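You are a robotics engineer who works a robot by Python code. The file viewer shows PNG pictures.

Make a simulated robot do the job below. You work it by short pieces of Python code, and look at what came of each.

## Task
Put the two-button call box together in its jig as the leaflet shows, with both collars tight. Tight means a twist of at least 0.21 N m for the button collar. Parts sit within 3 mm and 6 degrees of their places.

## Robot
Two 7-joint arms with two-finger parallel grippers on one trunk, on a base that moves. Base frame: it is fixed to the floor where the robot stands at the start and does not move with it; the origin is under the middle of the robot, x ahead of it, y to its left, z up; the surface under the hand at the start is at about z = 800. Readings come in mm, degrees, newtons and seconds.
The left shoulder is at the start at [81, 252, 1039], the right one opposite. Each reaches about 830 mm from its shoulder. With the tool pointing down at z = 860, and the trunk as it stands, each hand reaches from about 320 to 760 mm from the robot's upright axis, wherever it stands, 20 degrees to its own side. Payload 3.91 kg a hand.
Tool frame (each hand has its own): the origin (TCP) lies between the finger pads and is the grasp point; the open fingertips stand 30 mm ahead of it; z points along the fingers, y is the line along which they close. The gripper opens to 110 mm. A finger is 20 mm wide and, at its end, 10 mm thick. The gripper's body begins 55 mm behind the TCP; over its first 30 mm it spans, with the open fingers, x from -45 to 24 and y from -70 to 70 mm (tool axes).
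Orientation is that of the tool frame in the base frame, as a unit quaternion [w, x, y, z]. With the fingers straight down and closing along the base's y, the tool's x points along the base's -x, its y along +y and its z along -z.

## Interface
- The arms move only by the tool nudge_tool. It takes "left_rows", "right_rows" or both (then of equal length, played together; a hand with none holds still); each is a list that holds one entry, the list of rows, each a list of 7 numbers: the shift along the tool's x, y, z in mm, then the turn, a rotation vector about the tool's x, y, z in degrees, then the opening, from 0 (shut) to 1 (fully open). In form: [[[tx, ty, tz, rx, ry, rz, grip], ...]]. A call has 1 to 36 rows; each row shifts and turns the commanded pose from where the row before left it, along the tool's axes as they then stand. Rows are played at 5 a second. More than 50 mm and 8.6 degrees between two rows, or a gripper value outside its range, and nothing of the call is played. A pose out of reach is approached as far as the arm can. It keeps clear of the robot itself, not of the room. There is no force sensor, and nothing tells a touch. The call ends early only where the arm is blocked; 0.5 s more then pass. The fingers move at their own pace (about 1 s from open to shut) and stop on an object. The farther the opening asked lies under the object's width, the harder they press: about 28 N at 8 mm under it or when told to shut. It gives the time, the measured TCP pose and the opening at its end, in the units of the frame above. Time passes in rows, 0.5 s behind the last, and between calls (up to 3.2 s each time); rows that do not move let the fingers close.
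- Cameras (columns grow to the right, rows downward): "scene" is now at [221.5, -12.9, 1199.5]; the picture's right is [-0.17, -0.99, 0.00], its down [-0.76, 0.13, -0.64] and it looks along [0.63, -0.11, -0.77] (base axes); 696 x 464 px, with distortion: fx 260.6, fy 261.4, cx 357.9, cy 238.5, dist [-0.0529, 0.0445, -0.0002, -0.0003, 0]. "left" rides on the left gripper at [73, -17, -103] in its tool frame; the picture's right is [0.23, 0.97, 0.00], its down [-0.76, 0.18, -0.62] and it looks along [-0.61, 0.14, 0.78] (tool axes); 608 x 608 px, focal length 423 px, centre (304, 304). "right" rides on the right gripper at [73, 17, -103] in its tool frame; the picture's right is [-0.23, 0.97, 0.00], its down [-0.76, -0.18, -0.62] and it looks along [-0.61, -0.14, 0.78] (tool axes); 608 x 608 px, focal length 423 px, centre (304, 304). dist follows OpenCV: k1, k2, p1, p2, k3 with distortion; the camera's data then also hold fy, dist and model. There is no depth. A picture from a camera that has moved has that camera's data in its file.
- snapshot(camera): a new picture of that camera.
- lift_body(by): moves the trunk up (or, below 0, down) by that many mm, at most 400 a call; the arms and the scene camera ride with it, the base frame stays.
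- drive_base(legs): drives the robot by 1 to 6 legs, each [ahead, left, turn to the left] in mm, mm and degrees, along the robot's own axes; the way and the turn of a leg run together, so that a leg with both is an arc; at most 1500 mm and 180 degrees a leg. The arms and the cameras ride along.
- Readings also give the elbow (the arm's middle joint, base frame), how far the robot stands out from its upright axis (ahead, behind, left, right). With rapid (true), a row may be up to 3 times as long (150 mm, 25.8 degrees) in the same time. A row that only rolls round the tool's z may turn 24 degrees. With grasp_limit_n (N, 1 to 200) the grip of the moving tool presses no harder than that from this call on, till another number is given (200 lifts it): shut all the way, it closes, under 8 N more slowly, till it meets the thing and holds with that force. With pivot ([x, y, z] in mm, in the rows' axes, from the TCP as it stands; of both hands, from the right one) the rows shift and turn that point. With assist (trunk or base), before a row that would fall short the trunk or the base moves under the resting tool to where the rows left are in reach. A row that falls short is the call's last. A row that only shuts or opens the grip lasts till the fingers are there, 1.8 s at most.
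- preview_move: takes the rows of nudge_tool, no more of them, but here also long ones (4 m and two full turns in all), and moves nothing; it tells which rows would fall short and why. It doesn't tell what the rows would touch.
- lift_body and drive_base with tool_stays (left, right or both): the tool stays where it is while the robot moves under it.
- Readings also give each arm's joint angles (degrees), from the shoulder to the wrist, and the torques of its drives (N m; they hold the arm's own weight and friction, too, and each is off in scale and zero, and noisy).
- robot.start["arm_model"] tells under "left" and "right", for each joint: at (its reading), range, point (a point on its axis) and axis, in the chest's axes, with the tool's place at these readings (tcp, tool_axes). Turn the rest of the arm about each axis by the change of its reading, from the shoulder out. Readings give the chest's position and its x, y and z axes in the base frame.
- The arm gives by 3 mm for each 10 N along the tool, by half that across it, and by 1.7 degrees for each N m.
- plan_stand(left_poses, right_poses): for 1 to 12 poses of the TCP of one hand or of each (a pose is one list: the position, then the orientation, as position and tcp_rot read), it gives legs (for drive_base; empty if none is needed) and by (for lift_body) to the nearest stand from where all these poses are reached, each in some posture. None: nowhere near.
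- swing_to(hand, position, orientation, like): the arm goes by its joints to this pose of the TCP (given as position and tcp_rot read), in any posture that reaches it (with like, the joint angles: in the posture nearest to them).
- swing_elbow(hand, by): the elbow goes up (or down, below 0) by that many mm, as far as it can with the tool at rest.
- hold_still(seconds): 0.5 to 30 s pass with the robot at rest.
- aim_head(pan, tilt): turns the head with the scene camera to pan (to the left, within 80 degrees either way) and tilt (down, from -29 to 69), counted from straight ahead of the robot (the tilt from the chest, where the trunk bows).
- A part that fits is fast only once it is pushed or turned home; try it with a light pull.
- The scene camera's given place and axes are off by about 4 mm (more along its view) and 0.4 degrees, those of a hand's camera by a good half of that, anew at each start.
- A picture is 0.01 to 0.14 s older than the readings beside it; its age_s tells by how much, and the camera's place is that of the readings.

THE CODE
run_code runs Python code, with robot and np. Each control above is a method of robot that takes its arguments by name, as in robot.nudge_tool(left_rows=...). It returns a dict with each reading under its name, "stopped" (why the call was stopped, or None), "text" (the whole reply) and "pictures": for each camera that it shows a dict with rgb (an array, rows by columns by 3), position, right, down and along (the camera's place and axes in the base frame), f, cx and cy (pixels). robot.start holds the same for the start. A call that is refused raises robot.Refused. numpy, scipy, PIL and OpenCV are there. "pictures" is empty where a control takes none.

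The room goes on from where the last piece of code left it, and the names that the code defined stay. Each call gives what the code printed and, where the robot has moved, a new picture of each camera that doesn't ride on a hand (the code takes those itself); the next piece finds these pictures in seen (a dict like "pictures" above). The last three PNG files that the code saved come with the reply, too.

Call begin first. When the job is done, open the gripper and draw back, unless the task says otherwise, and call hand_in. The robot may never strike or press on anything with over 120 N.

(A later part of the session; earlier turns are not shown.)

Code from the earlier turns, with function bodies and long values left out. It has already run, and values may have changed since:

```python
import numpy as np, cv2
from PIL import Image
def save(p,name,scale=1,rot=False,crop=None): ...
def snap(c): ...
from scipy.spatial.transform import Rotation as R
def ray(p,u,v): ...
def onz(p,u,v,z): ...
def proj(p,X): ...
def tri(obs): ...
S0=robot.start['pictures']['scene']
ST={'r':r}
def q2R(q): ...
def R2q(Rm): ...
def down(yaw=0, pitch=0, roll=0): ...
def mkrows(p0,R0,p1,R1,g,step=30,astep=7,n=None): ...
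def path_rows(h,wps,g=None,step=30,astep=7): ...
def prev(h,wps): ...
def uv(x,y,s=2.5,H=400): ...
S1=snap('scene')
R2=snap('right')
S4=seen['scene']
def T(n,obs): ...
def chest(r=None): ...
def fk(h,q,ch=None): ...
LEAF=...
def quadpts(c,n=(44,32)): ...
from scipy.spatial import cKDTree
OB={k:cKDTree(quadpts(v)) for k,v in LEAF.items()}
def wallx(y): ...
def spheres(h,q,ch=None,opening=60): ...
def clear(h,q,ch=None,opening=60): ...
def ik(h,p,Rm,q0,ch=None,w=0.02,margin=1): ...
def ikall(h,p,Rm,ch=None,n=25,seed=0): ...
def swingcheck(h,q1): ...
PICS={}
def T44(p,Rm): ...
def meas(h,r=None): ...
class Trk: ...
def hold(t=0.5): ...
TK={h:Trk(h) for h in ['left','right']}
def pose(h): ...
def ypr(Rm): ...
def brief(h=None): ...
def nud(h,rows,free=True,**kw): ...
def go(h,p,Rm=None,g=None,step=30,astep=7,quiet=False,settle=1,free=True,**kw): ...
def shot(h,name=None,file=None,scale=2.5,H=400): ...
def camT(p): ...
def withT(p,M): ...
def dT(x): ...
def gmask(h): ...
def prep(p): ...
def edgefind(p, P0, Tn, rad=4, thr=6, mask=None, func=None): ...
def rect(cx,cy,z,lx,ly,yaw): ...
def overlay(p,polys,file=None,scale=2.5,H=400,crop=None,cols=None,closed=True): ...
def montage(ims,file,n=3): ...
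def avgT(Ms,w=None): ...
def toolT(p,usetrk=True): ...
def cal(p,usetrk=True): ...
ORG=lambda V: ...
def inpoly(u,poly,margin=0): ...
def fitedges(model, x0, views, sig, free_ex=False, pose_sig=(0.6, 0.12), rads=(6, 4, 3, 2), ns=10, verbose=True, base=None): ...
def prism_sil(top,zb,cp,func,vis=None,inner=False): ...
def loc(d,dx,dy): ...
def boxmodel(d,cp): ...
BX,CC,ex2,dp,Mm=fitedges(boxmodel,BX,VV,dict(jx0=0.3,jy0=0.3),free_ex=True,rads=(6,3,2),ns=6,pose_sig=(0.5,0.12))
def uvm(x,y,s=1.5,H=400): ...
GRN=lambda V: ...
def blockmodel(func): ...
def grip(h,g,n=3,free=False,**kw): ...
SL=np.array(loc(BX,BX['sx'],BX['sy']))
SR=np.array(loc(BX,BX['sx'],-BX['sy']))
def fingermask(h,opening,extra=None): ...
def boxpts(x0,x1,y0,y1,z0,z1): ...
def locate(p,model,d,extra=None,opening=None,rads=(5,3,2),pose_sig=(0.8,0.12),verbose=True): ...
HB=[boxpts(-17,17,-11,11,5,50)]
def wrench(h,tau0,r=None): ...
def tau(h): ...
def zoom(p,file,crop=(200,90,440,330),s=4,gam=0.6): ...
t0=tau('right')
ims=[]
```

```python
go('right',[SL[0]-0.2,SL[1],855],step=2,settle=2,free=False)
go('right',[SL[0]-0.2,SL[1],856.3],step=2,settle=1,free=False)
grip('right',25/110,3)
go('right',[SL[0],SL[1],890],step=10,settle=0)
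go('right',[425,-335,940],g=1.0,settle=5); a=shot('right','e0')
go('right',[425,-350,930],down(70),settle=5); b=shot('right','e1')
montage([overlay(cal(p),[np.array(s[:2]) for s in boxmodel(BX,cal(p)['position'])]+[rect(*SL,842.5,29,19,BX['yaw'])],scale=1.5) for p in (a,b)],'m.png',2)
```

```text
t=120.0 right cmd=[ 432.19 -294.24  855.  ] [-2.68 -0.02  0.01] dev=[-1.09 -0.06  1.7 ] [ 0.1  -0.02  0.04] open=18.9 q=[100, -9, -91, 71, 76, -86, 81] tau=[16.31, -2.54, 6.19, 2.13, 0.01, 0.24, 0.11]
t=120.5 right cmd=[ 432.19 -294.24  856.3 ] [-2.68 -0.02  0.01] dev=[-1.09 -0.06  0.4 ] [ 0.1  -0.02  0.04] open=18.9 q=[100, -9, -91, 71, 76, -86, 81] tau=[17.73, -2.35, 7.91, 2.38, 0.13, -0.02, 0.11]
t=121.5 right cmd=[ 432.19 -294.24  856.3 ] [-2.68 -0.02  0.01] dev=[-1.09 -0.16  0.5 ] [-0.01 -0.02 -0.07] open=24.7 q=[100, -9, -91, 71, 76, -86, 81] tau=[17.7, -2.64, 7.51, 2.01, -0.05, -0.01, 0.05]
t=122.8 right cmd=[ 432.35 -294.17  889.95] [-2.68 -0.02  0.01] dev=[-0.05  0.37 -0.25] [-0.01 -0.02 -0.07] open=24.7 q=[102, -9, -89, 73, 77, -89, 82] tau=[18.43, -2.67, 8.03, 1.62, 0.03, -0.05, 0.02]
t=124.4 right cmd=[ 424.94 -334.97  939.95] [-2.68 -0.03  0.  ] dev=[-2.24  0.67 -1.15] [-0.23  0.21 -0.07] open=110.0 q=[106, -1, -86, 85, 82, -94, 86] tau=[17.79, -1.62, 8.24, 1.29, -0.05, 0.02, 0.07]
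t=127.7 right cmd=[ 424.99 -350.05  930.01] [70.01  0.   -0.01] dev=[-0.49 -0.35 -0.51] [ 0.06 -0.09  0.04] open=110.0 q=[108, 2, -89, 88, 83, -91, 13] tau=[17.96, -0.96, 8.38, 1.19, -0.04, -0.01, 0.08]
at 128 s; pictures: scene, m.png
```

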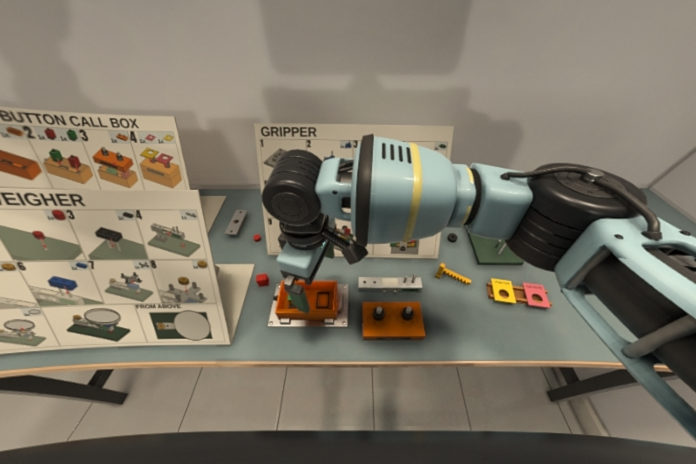

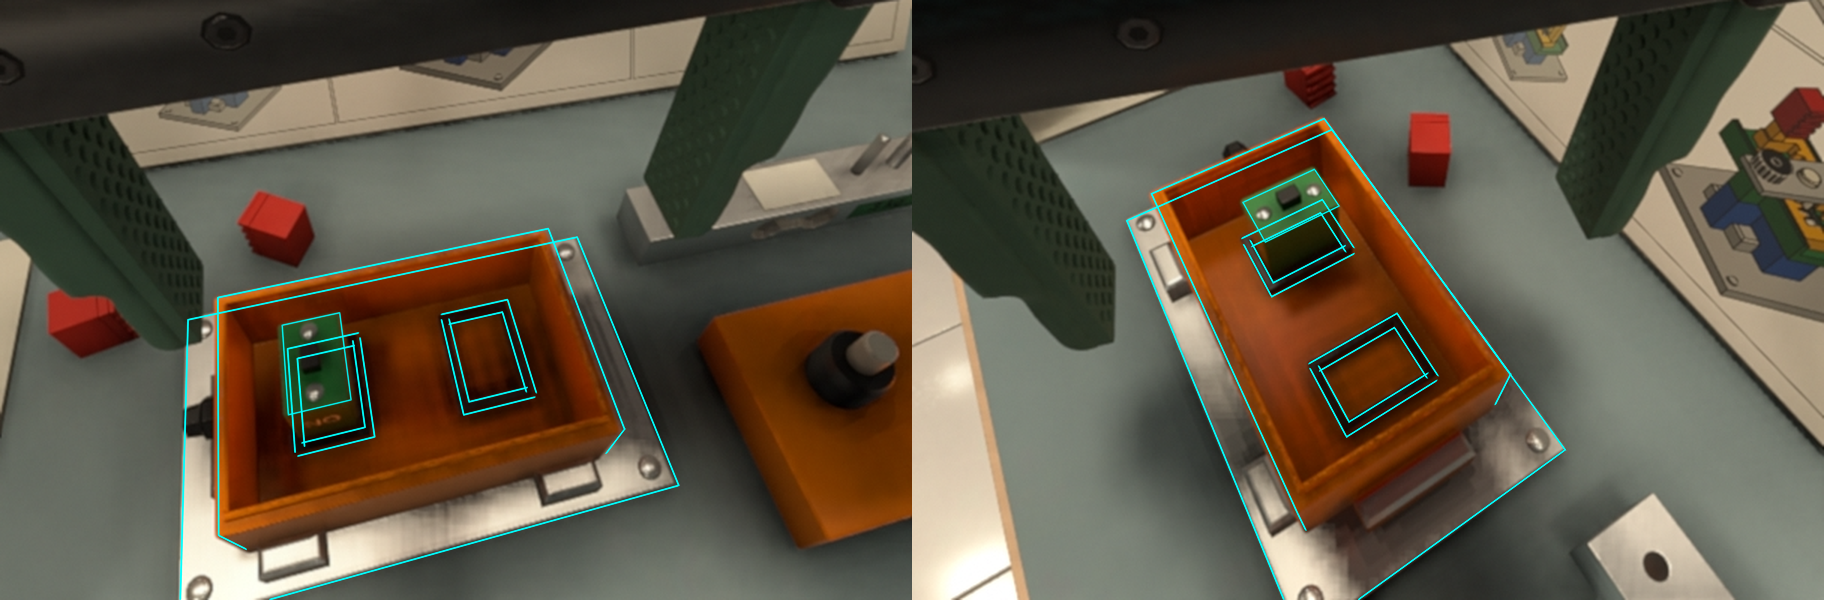

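```python
def mkchest(x,y,hd,z):
    dx=np.interp(z,[1050,1165,1250],[67,39,0]);pt=np.interp(z,[1050,1165,1250],[33.6,24.7,11.2])
    Rz=R.from_euler('z',hd,degrees=True)
    return np.array([x,y,0])+Rz.apply([dx,0,z]),(Rz*R.from_euler('y',pt,degrees=True)).as_matrix()
print(mkchest(-18,-405,-2.6,1165),chest())
print(onz(R2,*uv(424,224),834),onz(R2,*uv(433,248),834),'rack post',onz(R2,*uv(497,250),840),onz(R2,*uv(505,283),802),onz(R2,*uv(592,242),806))
def mn(c): k=min(c,key=lambda k:c[k][0]); return (k,)+c[k]
for (bx,by,z) in [(-18,-405,1165),(-18,-405,1080),(60,-409,1165),(55,-520,1165),(55,-520,1080)]:
  for pitch in (15,25,35):
    ch=mkchest(bx,by,-2.6,z);Rm=down(0,pitch);p=np.array([764,-712,826])-Rm.apply([0,0,22])
    q,e=ik('right',p,Rm,[100,20,-90,60,90,-70,80],ch)
    print(bx,by,z,pitch,round(e),q.round(),fk('right',q,ch)[2][3].round(),clear('right',q,ch,40))
```

```text
(array([  20.96, -406.77, 1165.  ]), array([[ 0.91,  0.05,  0.42],
       [-0.04,  1.  , -0.02],
       [-0.42,  0.  ,  0.91]])) (array([  22.4, -404.8, 1164.2]), array([[ 0.91,  0.05,  0.42],
       [-0.04,  1.  , -0.02],
       [-0.42,  0.  ,  0.91]]))
[ 771.97 -712.16  834.  ] [ 746.6  -716.69  834.  ] rack post [ 726.7  -762.91  840.  ] [ 724.69 -761.46  802.  ] [ 742.92 -832.48  806.  ]
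-18 -405 1165 15 46 [103.   7. -83.  11.  81. -61.   2.] [ 355. -685. 1093.] {'cw': (462, 'fore'), 'cb': (604, 'body'), 'gl': (25, 'wrist'), 'wall': (60, 'body'), 'table': (106, 'body')}
-18 -405 1165 25 19 [102.   7. -82.  11.  81. -52.   1.] [ 353. -686. 1085.] {'cw': (463, 'fore'), 'cb': (606, 'body'), 'gl': (28, 'wrist'), 'wall': (43, 'finger'), 'table': (90, 'cam')}
-18 -405 1165 35 0 [101.  15. -93.  27.  82. -41.  14.] [ 344. -731. 1078.] {'cw': (490, 'fore'), 'cb': (608, 'body'), 'gl': (30, 'wrist'), 'wall': (28, 'finger'), 'table': (65, 'cam')}
-18 -405 1080 15 19 [116.   7. -73.  11.  72. -71.   1.] [ 380. -686. 1049.] {'cw': (459, 'upper'), 'cb': (606, 'body'), 'gl': (27, 'fore'), 'wall': (34, 'body'), 'table': (100, 'body')}
-18 -405 1080 25 0 [117.  18. -91.  32.  84. -61.  14.] [ 369. -747. 1044.] {'cw': (499, 'fore'), 'cb': (608, 'body'), 'gl': (32, 'wrist'), 'wall': (28, 'finger'), 'table': (90, 'cam')}
-18 -405 1080 35 0 [116.  27. -94.  52.  74. -50.  29.] [ 349. -800. 1041.] {'cw': (510, 'fore'), 'cb': (608, 'body'), 'gl': (30, 'wrist'), 'wall': (28, 'finger'), 'table': (65, 'cam')}
60 -409 1165 15 0 [104.  22. -94.  42.  84. -63.  20.] [ 415. -776. 1097.] {'cw': (514, 'fore'), 'cb': (608, 'body'), 'gl': (40, 'cam'), 'wall': (15, 'body'), 'table': (100, 'body')}
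60 -409 1165 25 0 [105.  30. -98.  59.  75. -53.  33.] [ 396. -818. 1100.] {'cw': (518, 'wrist'), 'cb': (608, 'body'), 'gl': (32, 'wrist'), 'wall': (28, 'finger'), 'table': (90, 'cam')}
60 -409 1165 35 0 [ 104.   35. -101.   69.   61.  -44.   47.] [ 381. -843. 1099.] {'cw': (511, 'wrist'), 'cb': (608, 'body'), 'gl': (30, 'wrist'), 'wall': (28, 'finger'), 'table': (65, 'cam')}
55 -520 1165 15 0 [105.  10. -96.  38.  82. -64.  29.] [ 426. -817. 1096.] {'cw': (522, 'cam'), 'cb': (608, 'body'), 'gl': (40, 'cam'), 'wall': (15, 'body'), 'table': (100, 'body')}
55 -520 1165 25 0 [ 106.   18. -100.   56.   72.  -55.   44.] [ 418. -863. 1100.] {'cw': (518, 'wrist'), 'cb': (608, 'body'), 'gl': (32, 'wrist'), 'wall': (28, 'finger'), 'table': (90, 'cam')}
55 -520 1165 35 0 [ 105.   22. -103.   67.   57.  -49.   59.] [ 409. -889. 1098.] {'cw': (511, 'wrist'), 'cb': (608, 'body'), 'gl': (30, 'wrist'), 'wall': (28, 'finger'), 'table': (65, 'cam')}
55 -520 1080 15 0 [119.  18. -93.  56.  81. -73.  37.] [ 442. -865. 1055.] {'cw': (522, 'cam'), 'cb': (608, 'body'), 'gl': (40, 'cam'), 'wall': (15, 'body'), 'table': (100, 'body')}
55 -520 1080 25 0 [119.  24. -96.  70.  72. -66.  48.] [ 431. -898. 1054.] {'cw': (518, 'wrist'), 'cb': (608, 'body'), 'gl': (32, 'wrist'), 'wall': (28, 'finger'), 'table': (90, 'cam')}
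55 -520 1080 35 0 [118.  28. -97.  80.  59. -60.  59.] [ 420. -921. 1048.] {'cw': (511, 'wrist'), 'cb': (608, 'body'), 'gl': (30, 'wrist'), 'wall': (28, 'finger'), 'table': (65, 'cam')}
at 128 s; pictures: none, as the robot has not moved
```

```python
go('right',[400,-500,1000],down(0),settle=0)
go('right',[420,-720,1050],down(-2.6,15),settle=1)
def drive(legs,**kw):
    r=robot.drive_base(legs=legs,**kw); ST['r']=r
    print('stopped',r['stopped'],r['robot x, y, heading'],r['stands out'],[l for l in r['text'].split('\n') if ':' not in l or 'bump' in l])
    hold(1.0)
    for h in TK: TK[h].reset()
    return r
def lift(by,**kw):
    r=robot.lift_body(by=by,**kw); ST['r']=r
    print('stopped',r['stopped'],r['chest position'],r['stands out'],[l for l in r['text'].split('\n') if ':' not in l or 'bump' in l])
    hold(1.0)
    for h in TK: TK[h].reset()
    return r
drive([[60,-80,0]]); brief(); print(clear('left',ST['r']['left_joint angles']))
a=shot('right','r0','a.png')
```

```text
t=130.3 right cmd=[ 400.03 -500.   1000.01] [0.01 0.01 0.01] dev=[ 0.57 -0.2  -0.01] [ 0.1  -0.22  0.11] open=110.0 q=[112, 27, -81, 112, 91, -98, 82] tau=[17.56, -0.21, 8.16, 0.26, 0.0, -0.05, 0.09]
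t=132.4 right cmd=[ 420.24 -720.   1050.06] [-2.58 14.97 -0.01] dev=[ 1.06 -0.1   0.74] [0.08 0.27 0.28] open=110.0 q=[113, 64, -73, 123, 85, -95, 57] tau=[13.49, 0.25, 7.57, 0.08, -0.33, 0.04, 0.1]
stopped None [35.7, -488.0, -2.9] [484.0, 282.0, 633.0, 610.0] []
t=135.2 left cmd=[ 436.2  -94.8 1369.5] [-2.31 49.8  -0.19] dev=[0. 0. 0.] [ 0. -0.  0.] open=109.9 q=[134, 69, -39, 112, -92, 115, -142] tau=[7.25, -3.28, 4.88, -5.41, -0.64, -0.58, 0.16]
t=135.2 right cmd=[ 477.7 -805.4 1051.4] [-2.32 14.7   0.07] dev=[0. 0. 0.] [ 0. -0.  0.] open=110.0 q=[113, 64, -73, 123, 85, -95, 57] tau=[13.25, 0.37, 7.76, -0.37, -0.27, 0.15, 0.06]
{'cw': (244, 'upper'), 'cb': (405, 'finger'), 'gl': (389, 'finger'), 'wall': (370, 'finger'), 'table': (302, 'upper')}
at 135 s; pictures: scene, a.png
```

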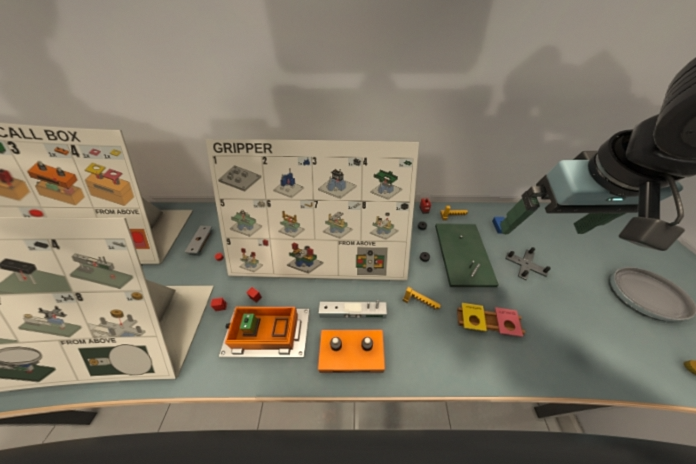

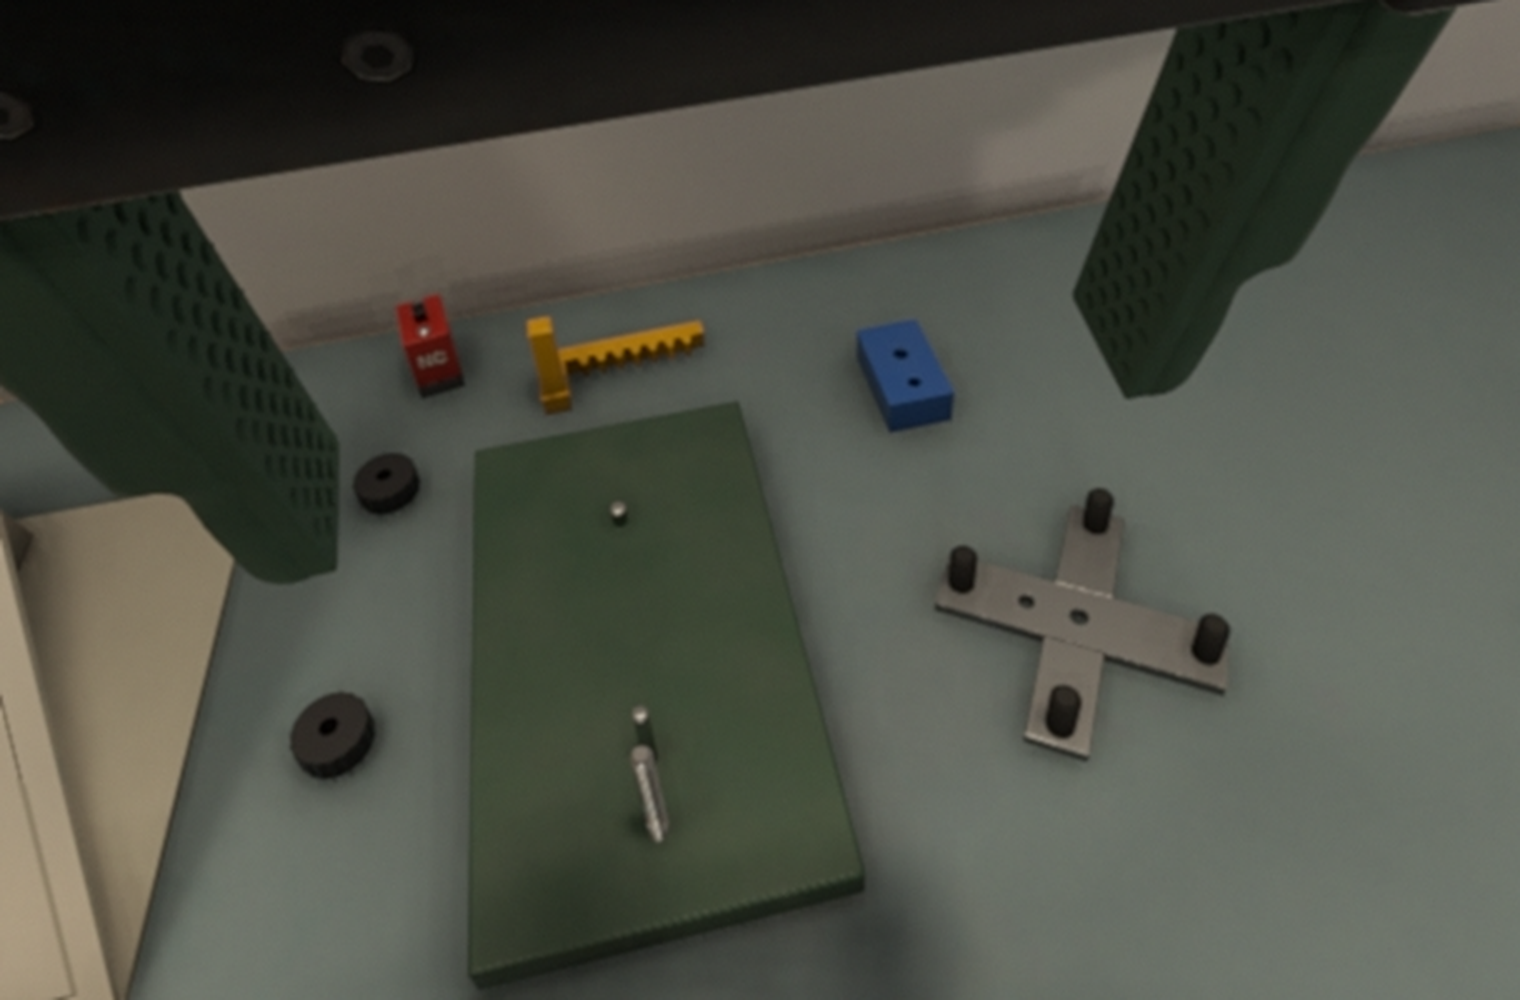

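```python
def check(h,p,Rm,opening=None,n=5,verbose=False):
    p0,R0=pose(h);q=np.array(ST['r'][h+'_joint angles']);rv=(R0.inv()*Rm).as_rotvec();worst=('',999,'');emax=0
    opening=ST['r'][h+'_opening'] if opening is None else opening
    for t in np.linspace(0,1,n+1)[1:]:
        q,e=ik(h,p0+(np.array(p)-p0)*t,R0*R.from_rotvec(rv*t),q);c=mn(clear(h,q,opening=opening));emax=max(e,emax)
        if c[1]<worst[1]: worst=c
    return worst,emax,q
def sgo(h,p,Rm=None,lim=25,**kw):
    Rm=pose(h)[1] if Rm is None else Rm
    op=None if kw.get('g') is None else max(kw['g']*110,ST['r'][h+'_opening'])
    w,e,q=check(h,p,Rm,op)
    if w[1]<lim or e>1.5: raise RuntimeError(f'not moved: {w} ik err {e:.1f} {q}')
    r=go(h,p,Rm,**kw); print('   min clear',w,'now',mn(clear(h,ST['r'][h+'_joint angles'],opening=ST['r'][h+'_opening'])))
    if r.get('bad'): raise RuntimeError('short')
    return r
sgo('right',[640,-780,980],down(25,15),settle=5); shot('right','r1')
sgo('right',[700,-770,930],down(35,15),settle=5); shot('right','r2')
sgo('right',[690,-735,910],down(0,25),settle=5); shot('right','r3')
montage([overlay(cal(PICS[k]),[LEAF['gl'],rect(762,-713,834,29,19,0)],scale=1.5) for k in ['r1','r2','r3']],'m.png',2)
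```

```text
t=137.4 right cmd=[ 639.4  -780.83  978.99] [24.93 14.93 -0.07] dev=[-0.6  -0.47 -0.89] [-0.01 -0.23 -0.  ] open=110.0 q=[107, 44, -77, 85, 80, -82, 12] tau=[19.25, 1.5, 8.74, 1.44, -0.14, 0.26, 0.1]
   min clear ('gl', 83, 'finger') now ('gl', 83, 'finger')
t=139.1 right cmd=[ 700.16 -769.24  929.23] [35.1  14.98  0.06] dev=[ 0.54  0.84 -1.33] [ 0.04 -0.09  0.12] open=110.0 q=[104, 32, -77, 62, 81, -77, -9] tau=[21.65, 1.38, 7.28, 2.12, 0.0, 0.24, 0.06]
   min clear ('wall', 43, 'body') now ('wall', 42, 'body')
t=141.4 right cmd=[ 690.58 -734.79  910.24] [-0.03 25.07  0.05] dev=[1.42 0.49 0.26] [ 0.07 -0.11  0.03] open=110.0 q=[101, 34, -80, 79, 61, -71, 44] tau=[20.86, 1.66, 8.15, 1.75, -0.27, 0.32, 0.05]
   min clear ('gl', 33, 'body') now ('gl', 32, 'body')
at 141 s; pictures: scene, m.png
```

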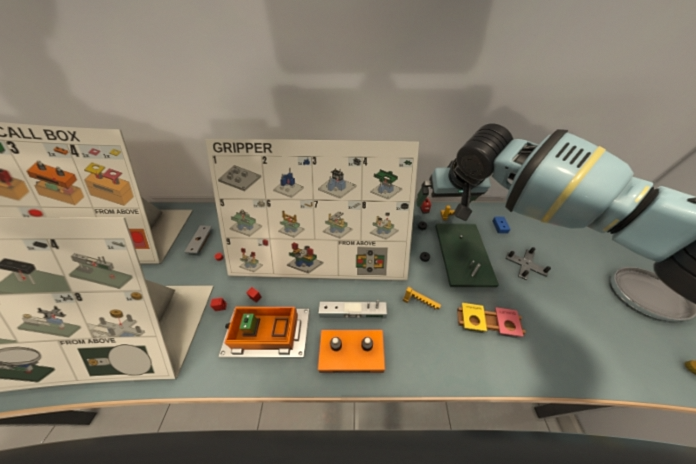

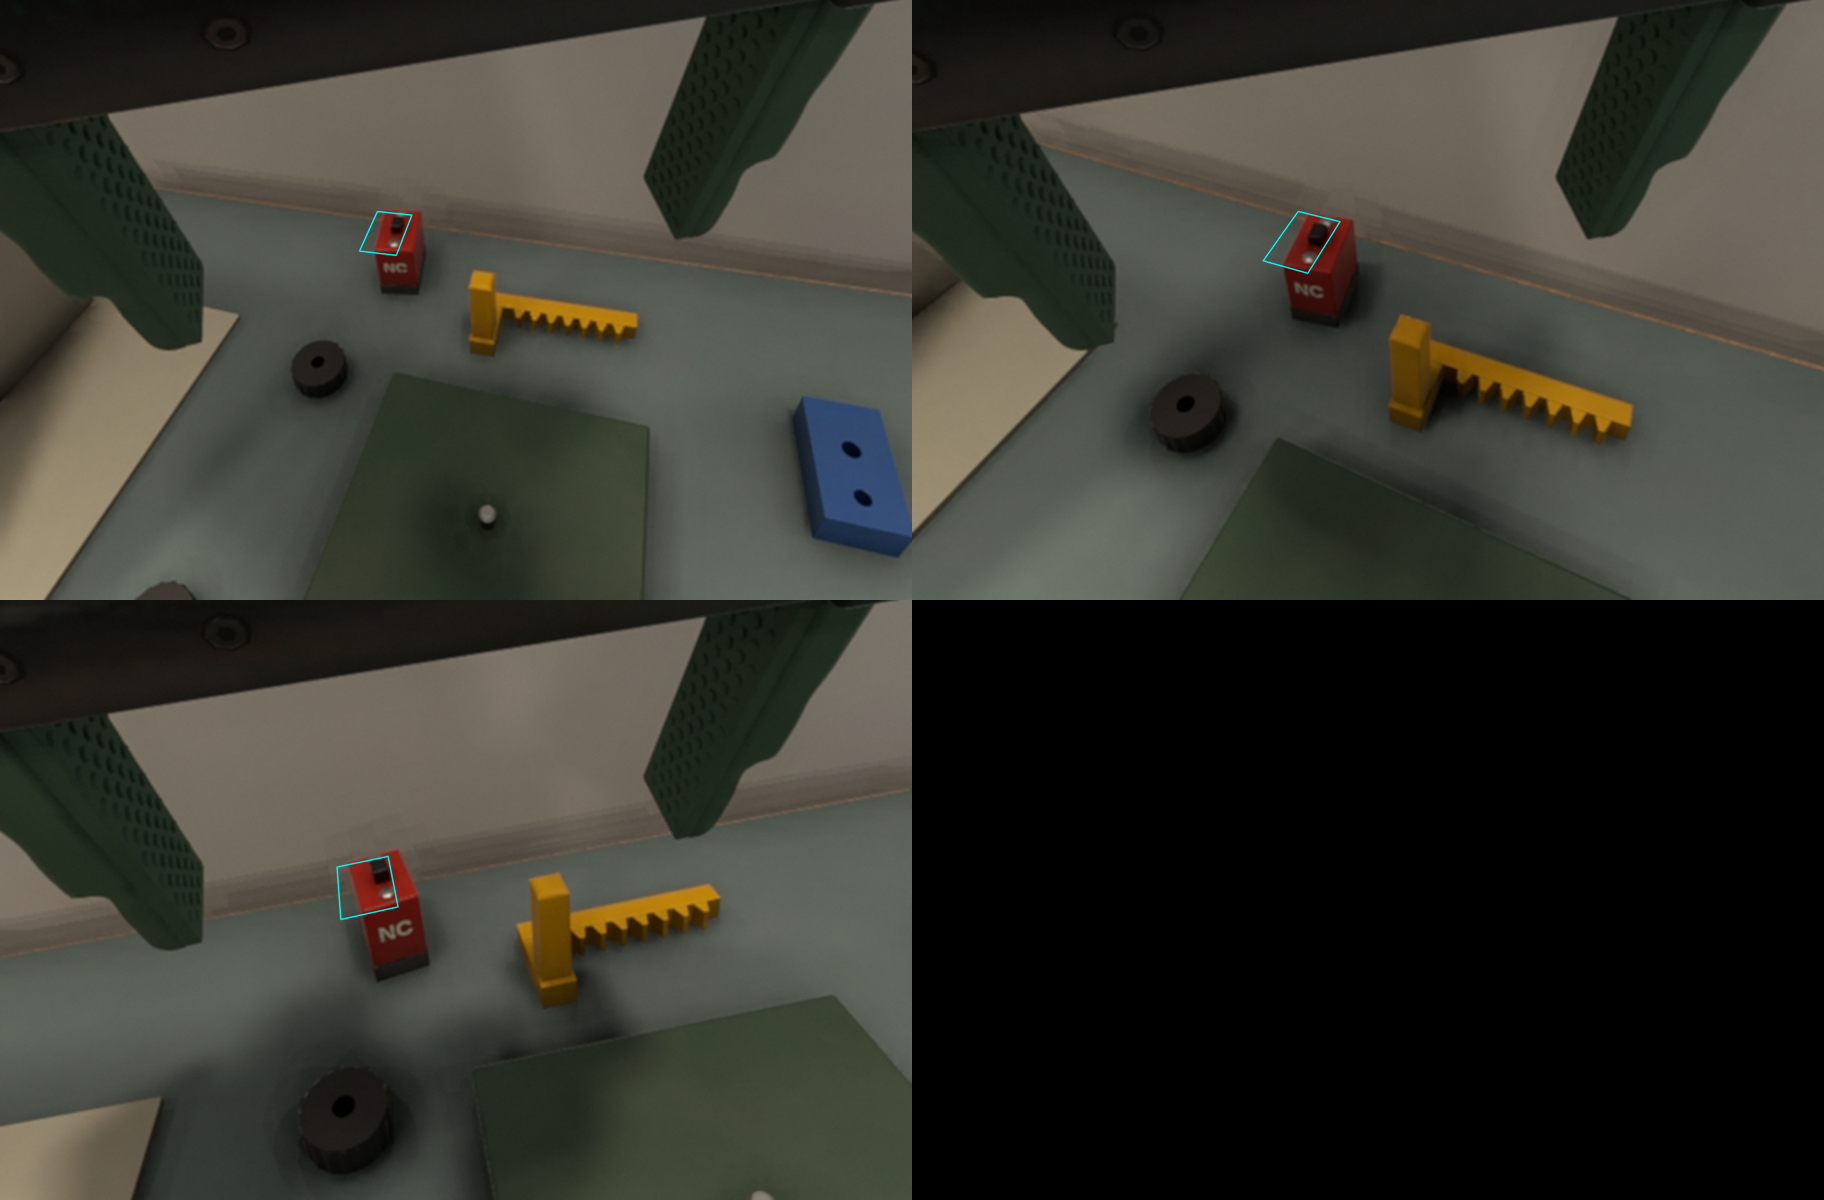

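```python
RED=lambda V:(V[...,0]-V[...,1])
rv=[PICS[k] for k in ['r1','r2','r3']]
RB,CC,_,dp,_=fitedges(blockmodel(RED),dict(cx=763,cy=-719,yaw=5,zt=833.8,zb=807.3,lx=29.3,ly=19.2),rv,dict(zt=0.7,zb=0.7,lx=0.3,ly=0.3),rads=(7,4,2))
montage([overlay(c,[np.array(s[:2]) for s in blockmodel(RED)(RB,c['position'])],scale=3,crop=(230,140,430,340)) for c in CC],'m.png',3)
c=cal(PICS['r3']);print('edge',onz(c,*uvm(0,955-600),800.5),onz(c,*uvm(910,790-600),800.5),'foot',onz(c,*uvm(162,1098-600),803))
c=cal(PICS['r2']);print('edge',onz(c,*uvm(1060-912,147),800.5),onz(c,*uvm(1822-912,368),800.5))
print('post',onz(cal(PICS['r3']),*uvm(549,885-600),843),onz(cal(PICS['r2']),*uvm(1411-912,327),843))
S5=seen['scene']
T('gl tr',[(S5,419,141),(S4,436,148),(S0,1362/2,63/2),(S1,811/2,225/2)]);print(onz(S5,406,279,801),onz(S5,228,275,801))
```

```text
n [24, 35, 39] med|e| 0.18 cx=765.25±0.68 cy=-718.53±0.44 yaw=6.13±0.41 zt=833.40±0.45 zb=807.63±0.53 lx=29.09±0.25 ly=19.20±0.14
edge [ 811.1  -561.62  800.5 ] [ 789.74 -966.58  800.5 ] foot [ 722.36 -643.05  803.  ]
edge [ 812.46 -524.19  800.5 ] [ 793.91 -901.62  800.5 ]
post [ 731.16 -769.74  843.  ] [ 731.05 -768.86  843.  ]
gl tr [ 682.89 -635.69 1063.36] [0.6  1.18 1.09 1.28]
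[ 533.72 -623.18  801.  ] [ 562.91 -201.56  801.  ]
at 141 s; pictures: m.png
```

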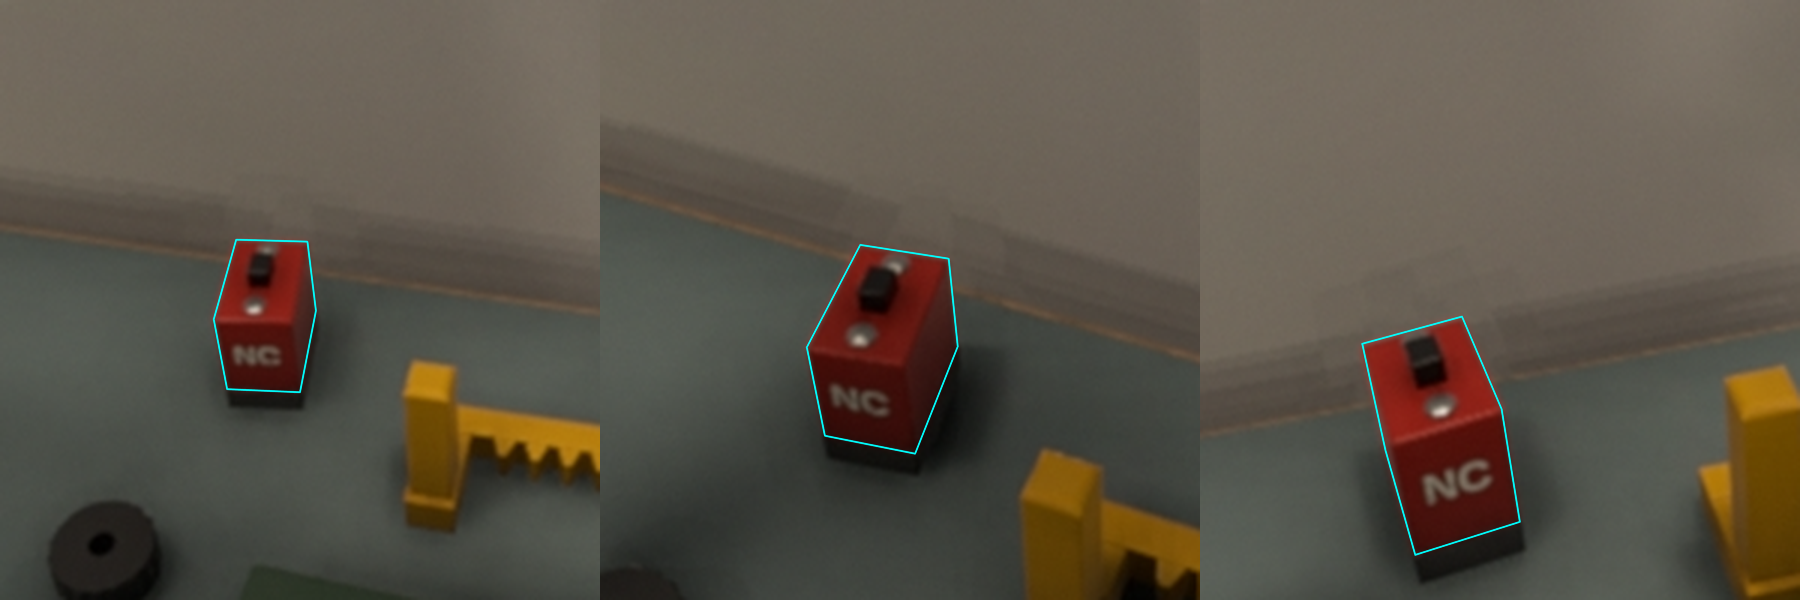

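```python
LEAF['gl']=[(563,-201,795),(533,-624,795),(683,-637,1067),(712,-217,1067)];OB['gl']=cKDTree(quadpts(LEAF['gl']))
Rr=down(6.1,20);ax=R.from_euler('z',6.1,degrees=True).apply([1,0,0])
pr=np.array([765.2,-718.5,819.5])+2.5*ax-Rr.apply([0,0,30]);print(pr)
sgo('right',pr+[-12,-2,45],Rr,g=0.36,settle=5,lim=20,step=20); a=shot('right','r4')
c=cal(a);im1=overlay(c,[np.array(s[:2]) for s in blockmodel(RED)(RB,c['position'])],scale=1.5)
u=proj(c,[[765.2,-718.5,828]])[0];print(a['rgb'][int(u[1]),int(u[0])])
im1.save('a.png')
```

```text
[ 757.48 -719.32  847.69]
t=143.1 right cmd=[ 745.53 -721.03  893.05] [ 6.1  20.06  0.04] dev=[-0.03  0.83  0.85] [ 0.06 -0.13 -0.05] open=39.5 q=[102, 20, -80, 51, 70, -68, 23] tau=[22.95, 0.95, 6.39, 2.04, -0.18, 0.33, 0.08]
   min clear ('gl', 28, 'body') now ('wall', 29, 'body')
[36  2  1]
at 143 s; pictures: scene, a.png
```

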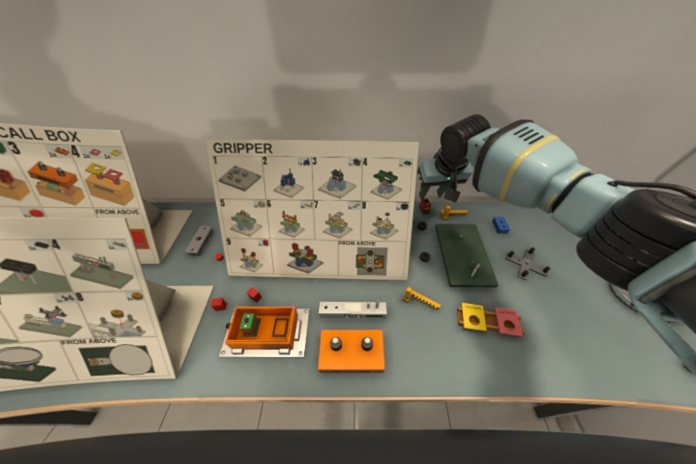

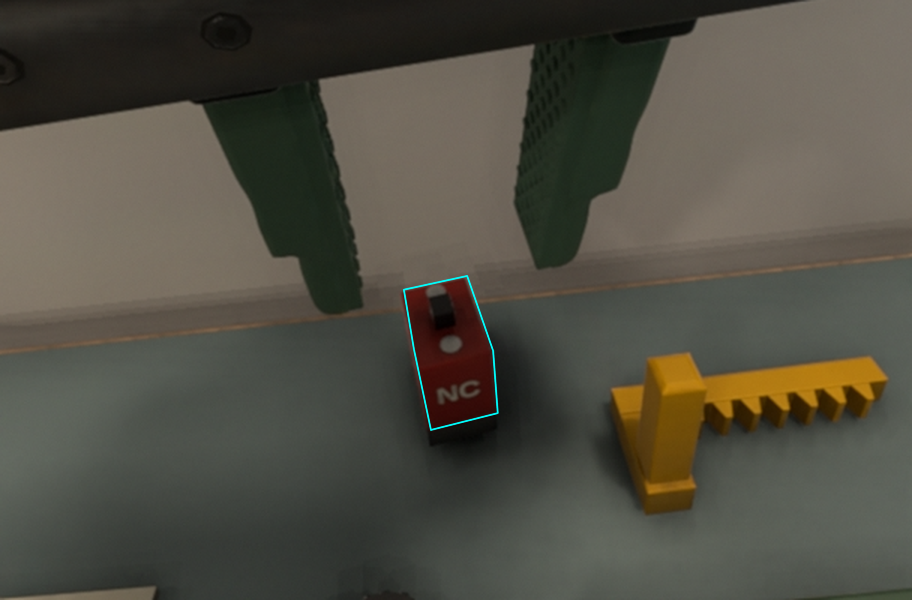

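```python
t0=tau('right')
sgo('right',pr,Rr,settle=5,lim=12,step=8); a=shot('right','r5'); print(wrench('right',t0))
c=cal(a);overlay(c,[np.array(s[:2]) for s in blockmodel(RED)(RB,c['position'])],'a.png',scale=2)
```

```text
t=145.4 right cmd=[ 757.51 -719.05  847.75] [ 6.1  20.03  0.03] dev=[-0.01  0.95 -0.05] [ 0.07 -0.16 -0.04] open=39.5 q=[99, 14, -79, 39, 69, -63, 18] tau=[23.47, 0.68, 5.16, 2.12, -0.14, 0.34, 0.06]
   min clear ('wall', 16, 'body') now ('wall', 19, 'body')
[ 0.13  0.15 -0.48]
at 145 s; pictures: scene, a.png
```

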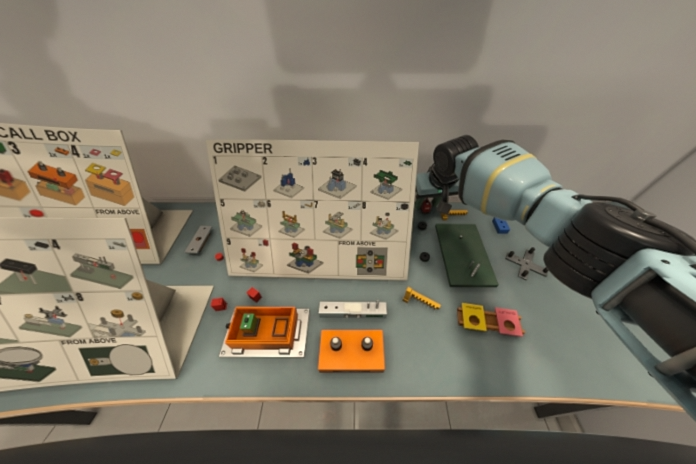

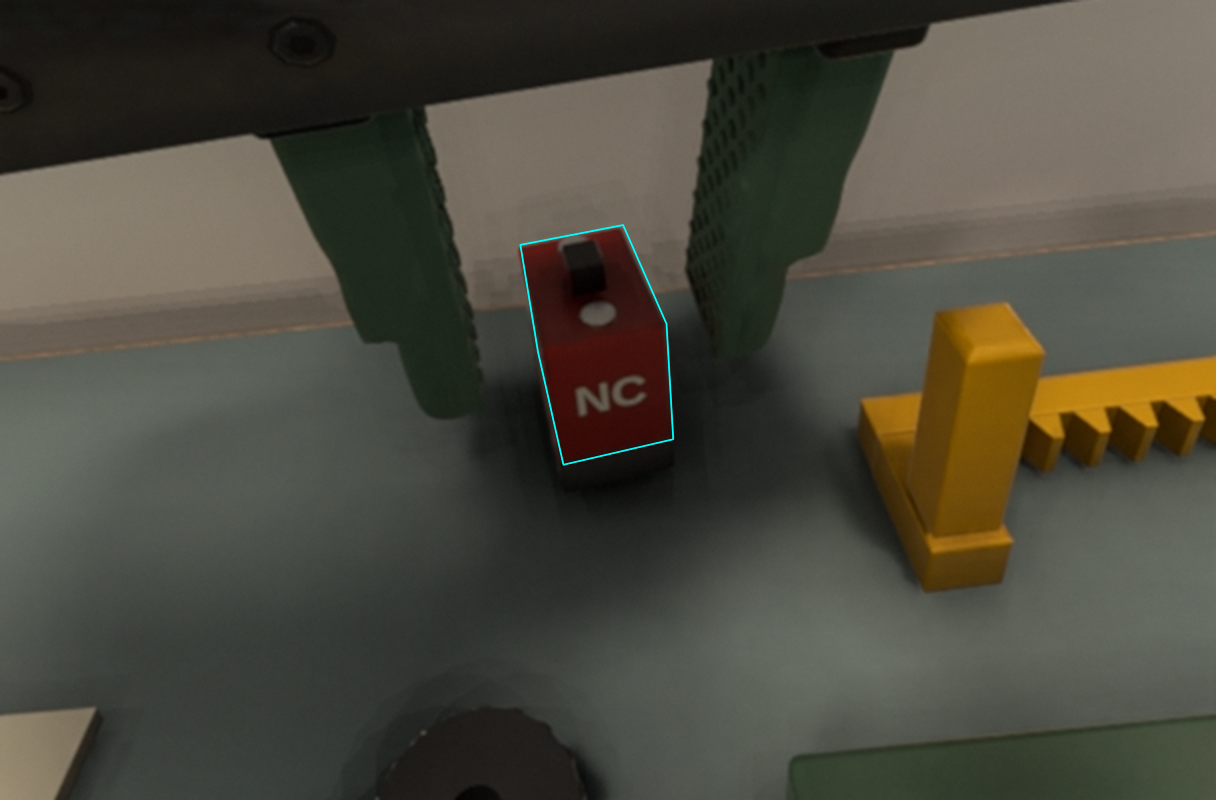

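```python
grip('right',0.22,2); grip('right',0.0,3)
a=shot('right','r6')
Tg=toolT(a); Tg[:3,3]=0.5*(Tg[:3,3]+a['tp'])
TB=np.linalg.inv(Tg)@T44([RB['cx'],RB['cy'],800],R.from_euler('z',RB['yaw'],degrees=True)); print(TB[:3,3]); TB[1,3]=0
sgo('right',pr+[-15,-5,50],lim=12,step=15,settle=0)
sgo('right',[680,-770,950],lim=20,settle=0)
sgo('right',[520,-770,980],lim=25,settle=0)
sgo('right',[420,-600,970],down(0,20),settle=0)
def toolfor(Tpart,TB):
    M=Tpart@np.linalg.inv(TB);return M[:3,3],R.from_matrix(M[:3,:3])
def Tz(x,y,z,yaw): return T44([x,y,z],R.from_euler('z',yaw,degrees=True))
p,_=toolfor(Tz(*SR,870,BX['yaw']),TB);Rp=down(BX['yaw'],20)
sgo('right',p,Rp,settle=5); b=shot('right','r7')
Tt,c=locate(b,boxmodel,BX,[boxpts(-25,25,-11,11,5,55)])
def tf(M,P): return np.array(P)@M[:3,:3].T+M[:3,3]
overlay(c,[np.array(s[:2]) for s in boxmodel(BX,c['position'])]+[tf(Tt@TB,rect(0,0,z,29.3,19.3,0)) for z in (0,33.6)],'a.png',scale=2.5)
```

```text
t=146.2 right cmd=[ 757.51 -719.05  847.75] [ 6.1  20.03  0.03] dev=[-0.01  0.85  0.05] [ 0.07 -0.16 -0.04] open=24.4 q=[99, 14, -79, 39, 69, -63, 18] tau=[23.24, 0.34, 5.37, 2.21, -0.16, 0.32, 0.08]
t=147.2 right cmd=[ 757.51 -719.05  847.75] [ 6.1  20.03  0.03] dev=[-0.01  1.45 -0.05] [ 0.07 -0.16 -0.04] open=19.0 q=[99, 14, -79, 39, 69, -63, 18] tau=[23.18, 0.89, 5.04, 1.99, -0.15, 0.3, 0.06]
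[ 9.16 -0.46 47.53]
t=148.6 right cmd=[ 742.42 -724.2   897.69] [ 6.11 20.    0.02] dev=[-0.32  0.8   0.21] [-0.16  0.17 -0.09] open=19.0 q=[103, 21, -80, 53, 70, -69, 24] tau=[22.52, 0.19, 6.71, 1.28, -0.17, 0.32, 0.03]
   min clear ('wall', 19, 'body') now ('wall', 32, 'body')
t=149.8 right cmd=[ 679.91 -770.06  950.16] [ 6.11 20.    0.  ] dev=[-0.61 -0.44  1.04] [-0.14  0.05 -0.08] open=19.0 q=[104, 38, -78, 78, 71, -77, 32] tau=[20.26, 0.77, 8.13, 1.56, -0.16, 0.23, 0.0]
   min clear ('gl', 42, 'body') now ('gl', 63, 'body')
t=151.4 right cmd=[ 520.15 -770.1   979.81] [ 6.12 20.01 -0.01] dev=[ 1.25 -0.6  -1.41] [-0.13  0.17 -0.09] open=19.0 q=[103, 58, -77, 119, 71, -84, 52] tau=[14.82, 1.09, 8.42, 0.51, -0.22, 0.17, 0.01]
   min clear ('gl', 65, 'body') now ('gl', 138, 'finger')
t=153.2 right cmd=[ 419.96 -599.93  970.15] [ 0.   19.98 -0.  ] dev=[-0.36  0.73  0.75] [-0.15 -0.05  0.2 ] open=19.0 q=[104, 32, -82, 134, 65, -101, 95] tau=[14.28, 0.79, 7.57, 0.9, -0.32, 0.09, 0.01]
   min clear ('gl', 121, 'finger') now ('gl', 158, 'finger')
t=156.0 right cmd=[ 422.13 -351.64  917.56] [-2.65 20.   -0.03] dev=[ 1.27 -0.86 -0.46] [-0.02  0.19  0.33] open=18.9 q=[103, -13, -92, 93, 60, -97, 104] tau=[15.28, -1.8, 8.41, 2.02, -0.37, -0.09, 0.04]
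   min clear ('cw', 110, 'body') now ('cw', 110, 'body')
n [182] med|e| 0.42 dummy=0.00±1.00
tool by vision [ 422.77 -353.67  916.75] [-2.72 19.9   0.13] minus cmd [ 0.64 -2.03 -0.81]
at 156 s; pictures: scene, a.png
```

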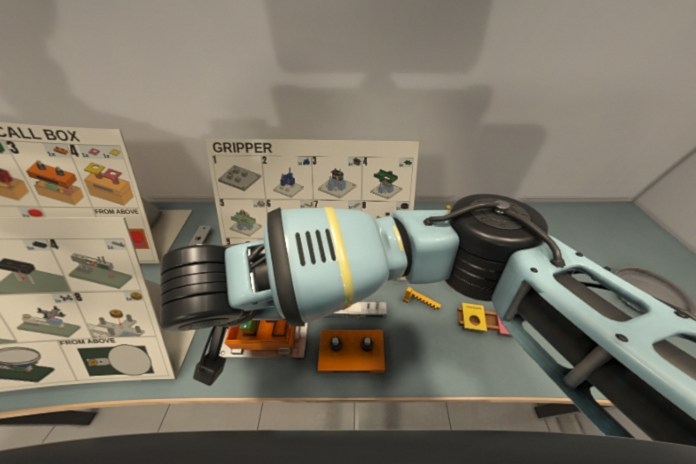

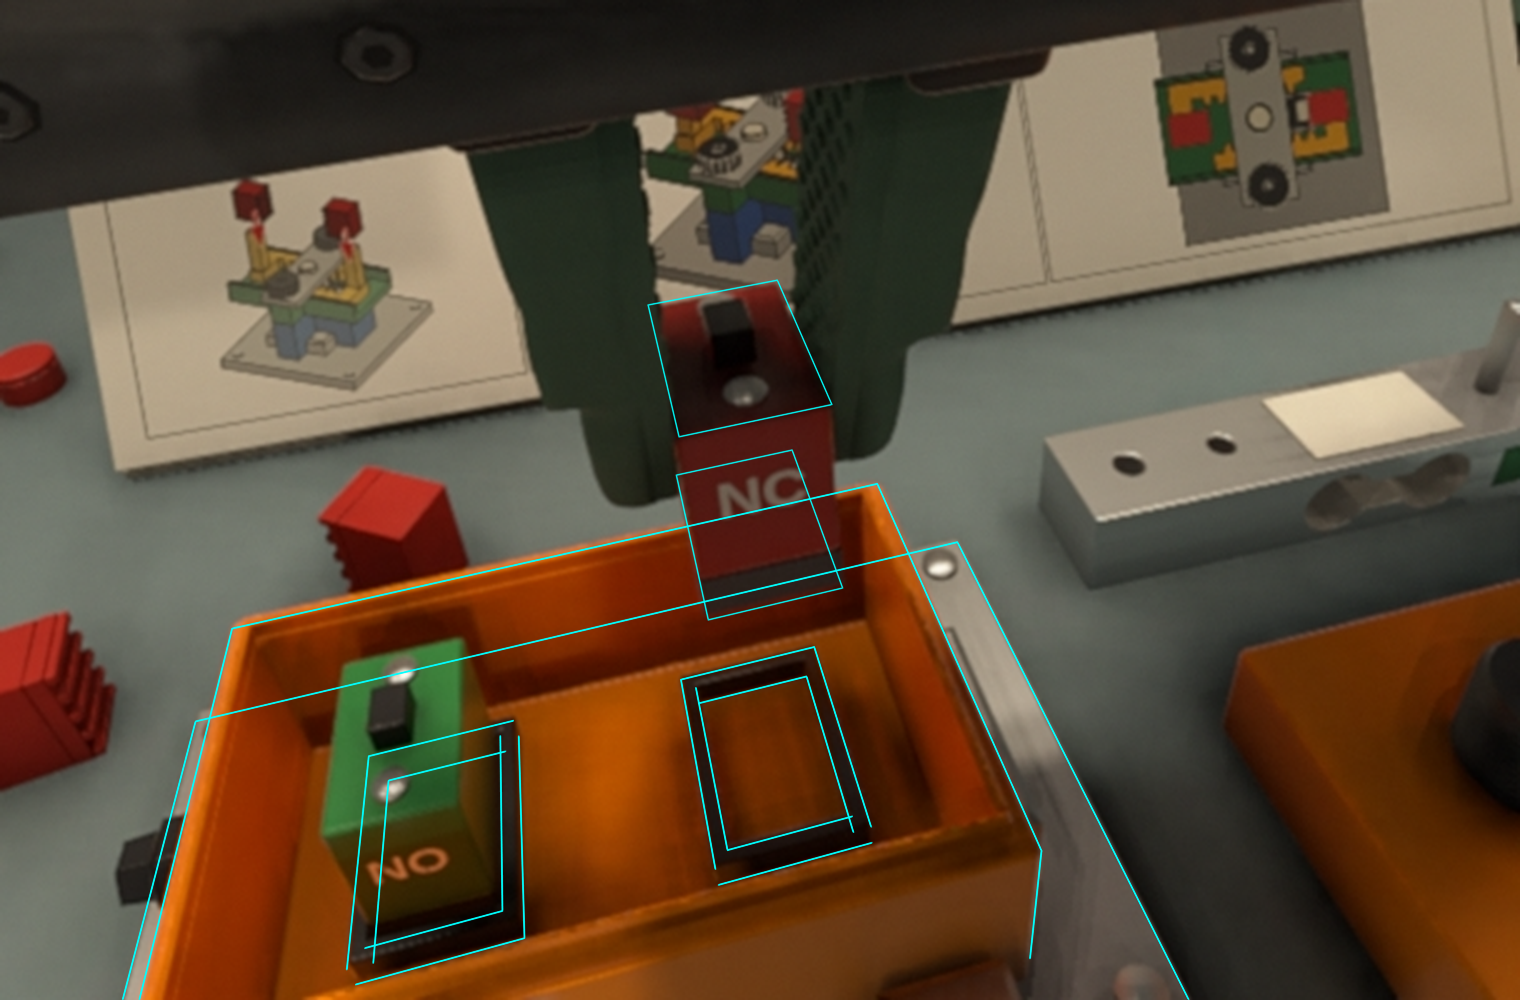

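```python
HB2=[boxpts(-25,25,-11,11,5,55)]
def part(Tt,TB):
    M=Tt@TB;e=R.from_matrix(M[:3,:3]).as_euler('ZYX',degrees=True);return M[:3,3],e
off=np.array([0.3,-1.5,-0.5])
for z in (840,819):
    p,_=toolfor(Tz(*SR,z,BX['yaw']),TB)
    sgo('right',p-off,Rp,settle=5,step=8); b=shot('right')
    Tt,c=locate(b,boxmodel,BX,HB2,pose_sig=(1.0,0.12)); pp,e=part(Tt,TB);print('block',pp,e,'target',SR)
    off=Tt[:3,3]-pose('right')[0]
overlay(c,[np.array(s[:2]) for s in boxmodel(BX,c['position'])]+[tf(Tt@TB,rect(0,0,z,29.3,19.3,0)) for z in (0,33.6)],'a.png',scale=2.5)
```

```text
t=157.9 right cmd=[ 421.91 -349.79  888.31] [-2.69 19.99  0.  ] dev=[ 0.79  1.89 -0.11] [-0.05  0.18  0.35] open=18.9 q=[100, -13, -94, 92, 57, -95, 104] tau=[15.35, -2.36, 8.4, 1.96, -0.37, -0.08, 0.03]
   min clear ('cw', 107, 'body') now ('cw', 106, 'body')
n [125] med|e| 0.4 dummy=0.00±1.00
tool by vision [ 422.71 -350.91  888.3 ] [-2.42 19.86 -0.05] minus cmd [ 0.79 -1.12 -0.02]
block [ 430.24 -351.26  840.48] [-2.39  0.26 -0.09] target [ 429.72 -351.89]
t=159.6 right cmd=[ 421.22 -350.56  866.5 ] [-2.64 20.01 -0.03] dev=[ 0.88 -0.74 -1.2 ] [-0.02  0.2   0.31] open=18.9 q=[99, -13, -97, 91, 55, -92, 105] tau=[15.06, -3.02, 8.21, 2.01, -0.41, -0.05, 0.05]
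   min clear ('cw', 107, 'body') now ('cw', 108, 'body')
n [77] med|e| 0.3 dummy=0.00±1.00
tool by vision [ 421.93 -352.04  866.05] [-2.58 19.91  0.06] minus cmd [ 0.71 -1.48 -0.46]
block [ 429.5  -352.33  818.23] [-2.51  0.22  0.02] target [ 429.72 -351.89]
at 160 s; pictures: scene, a.png
```

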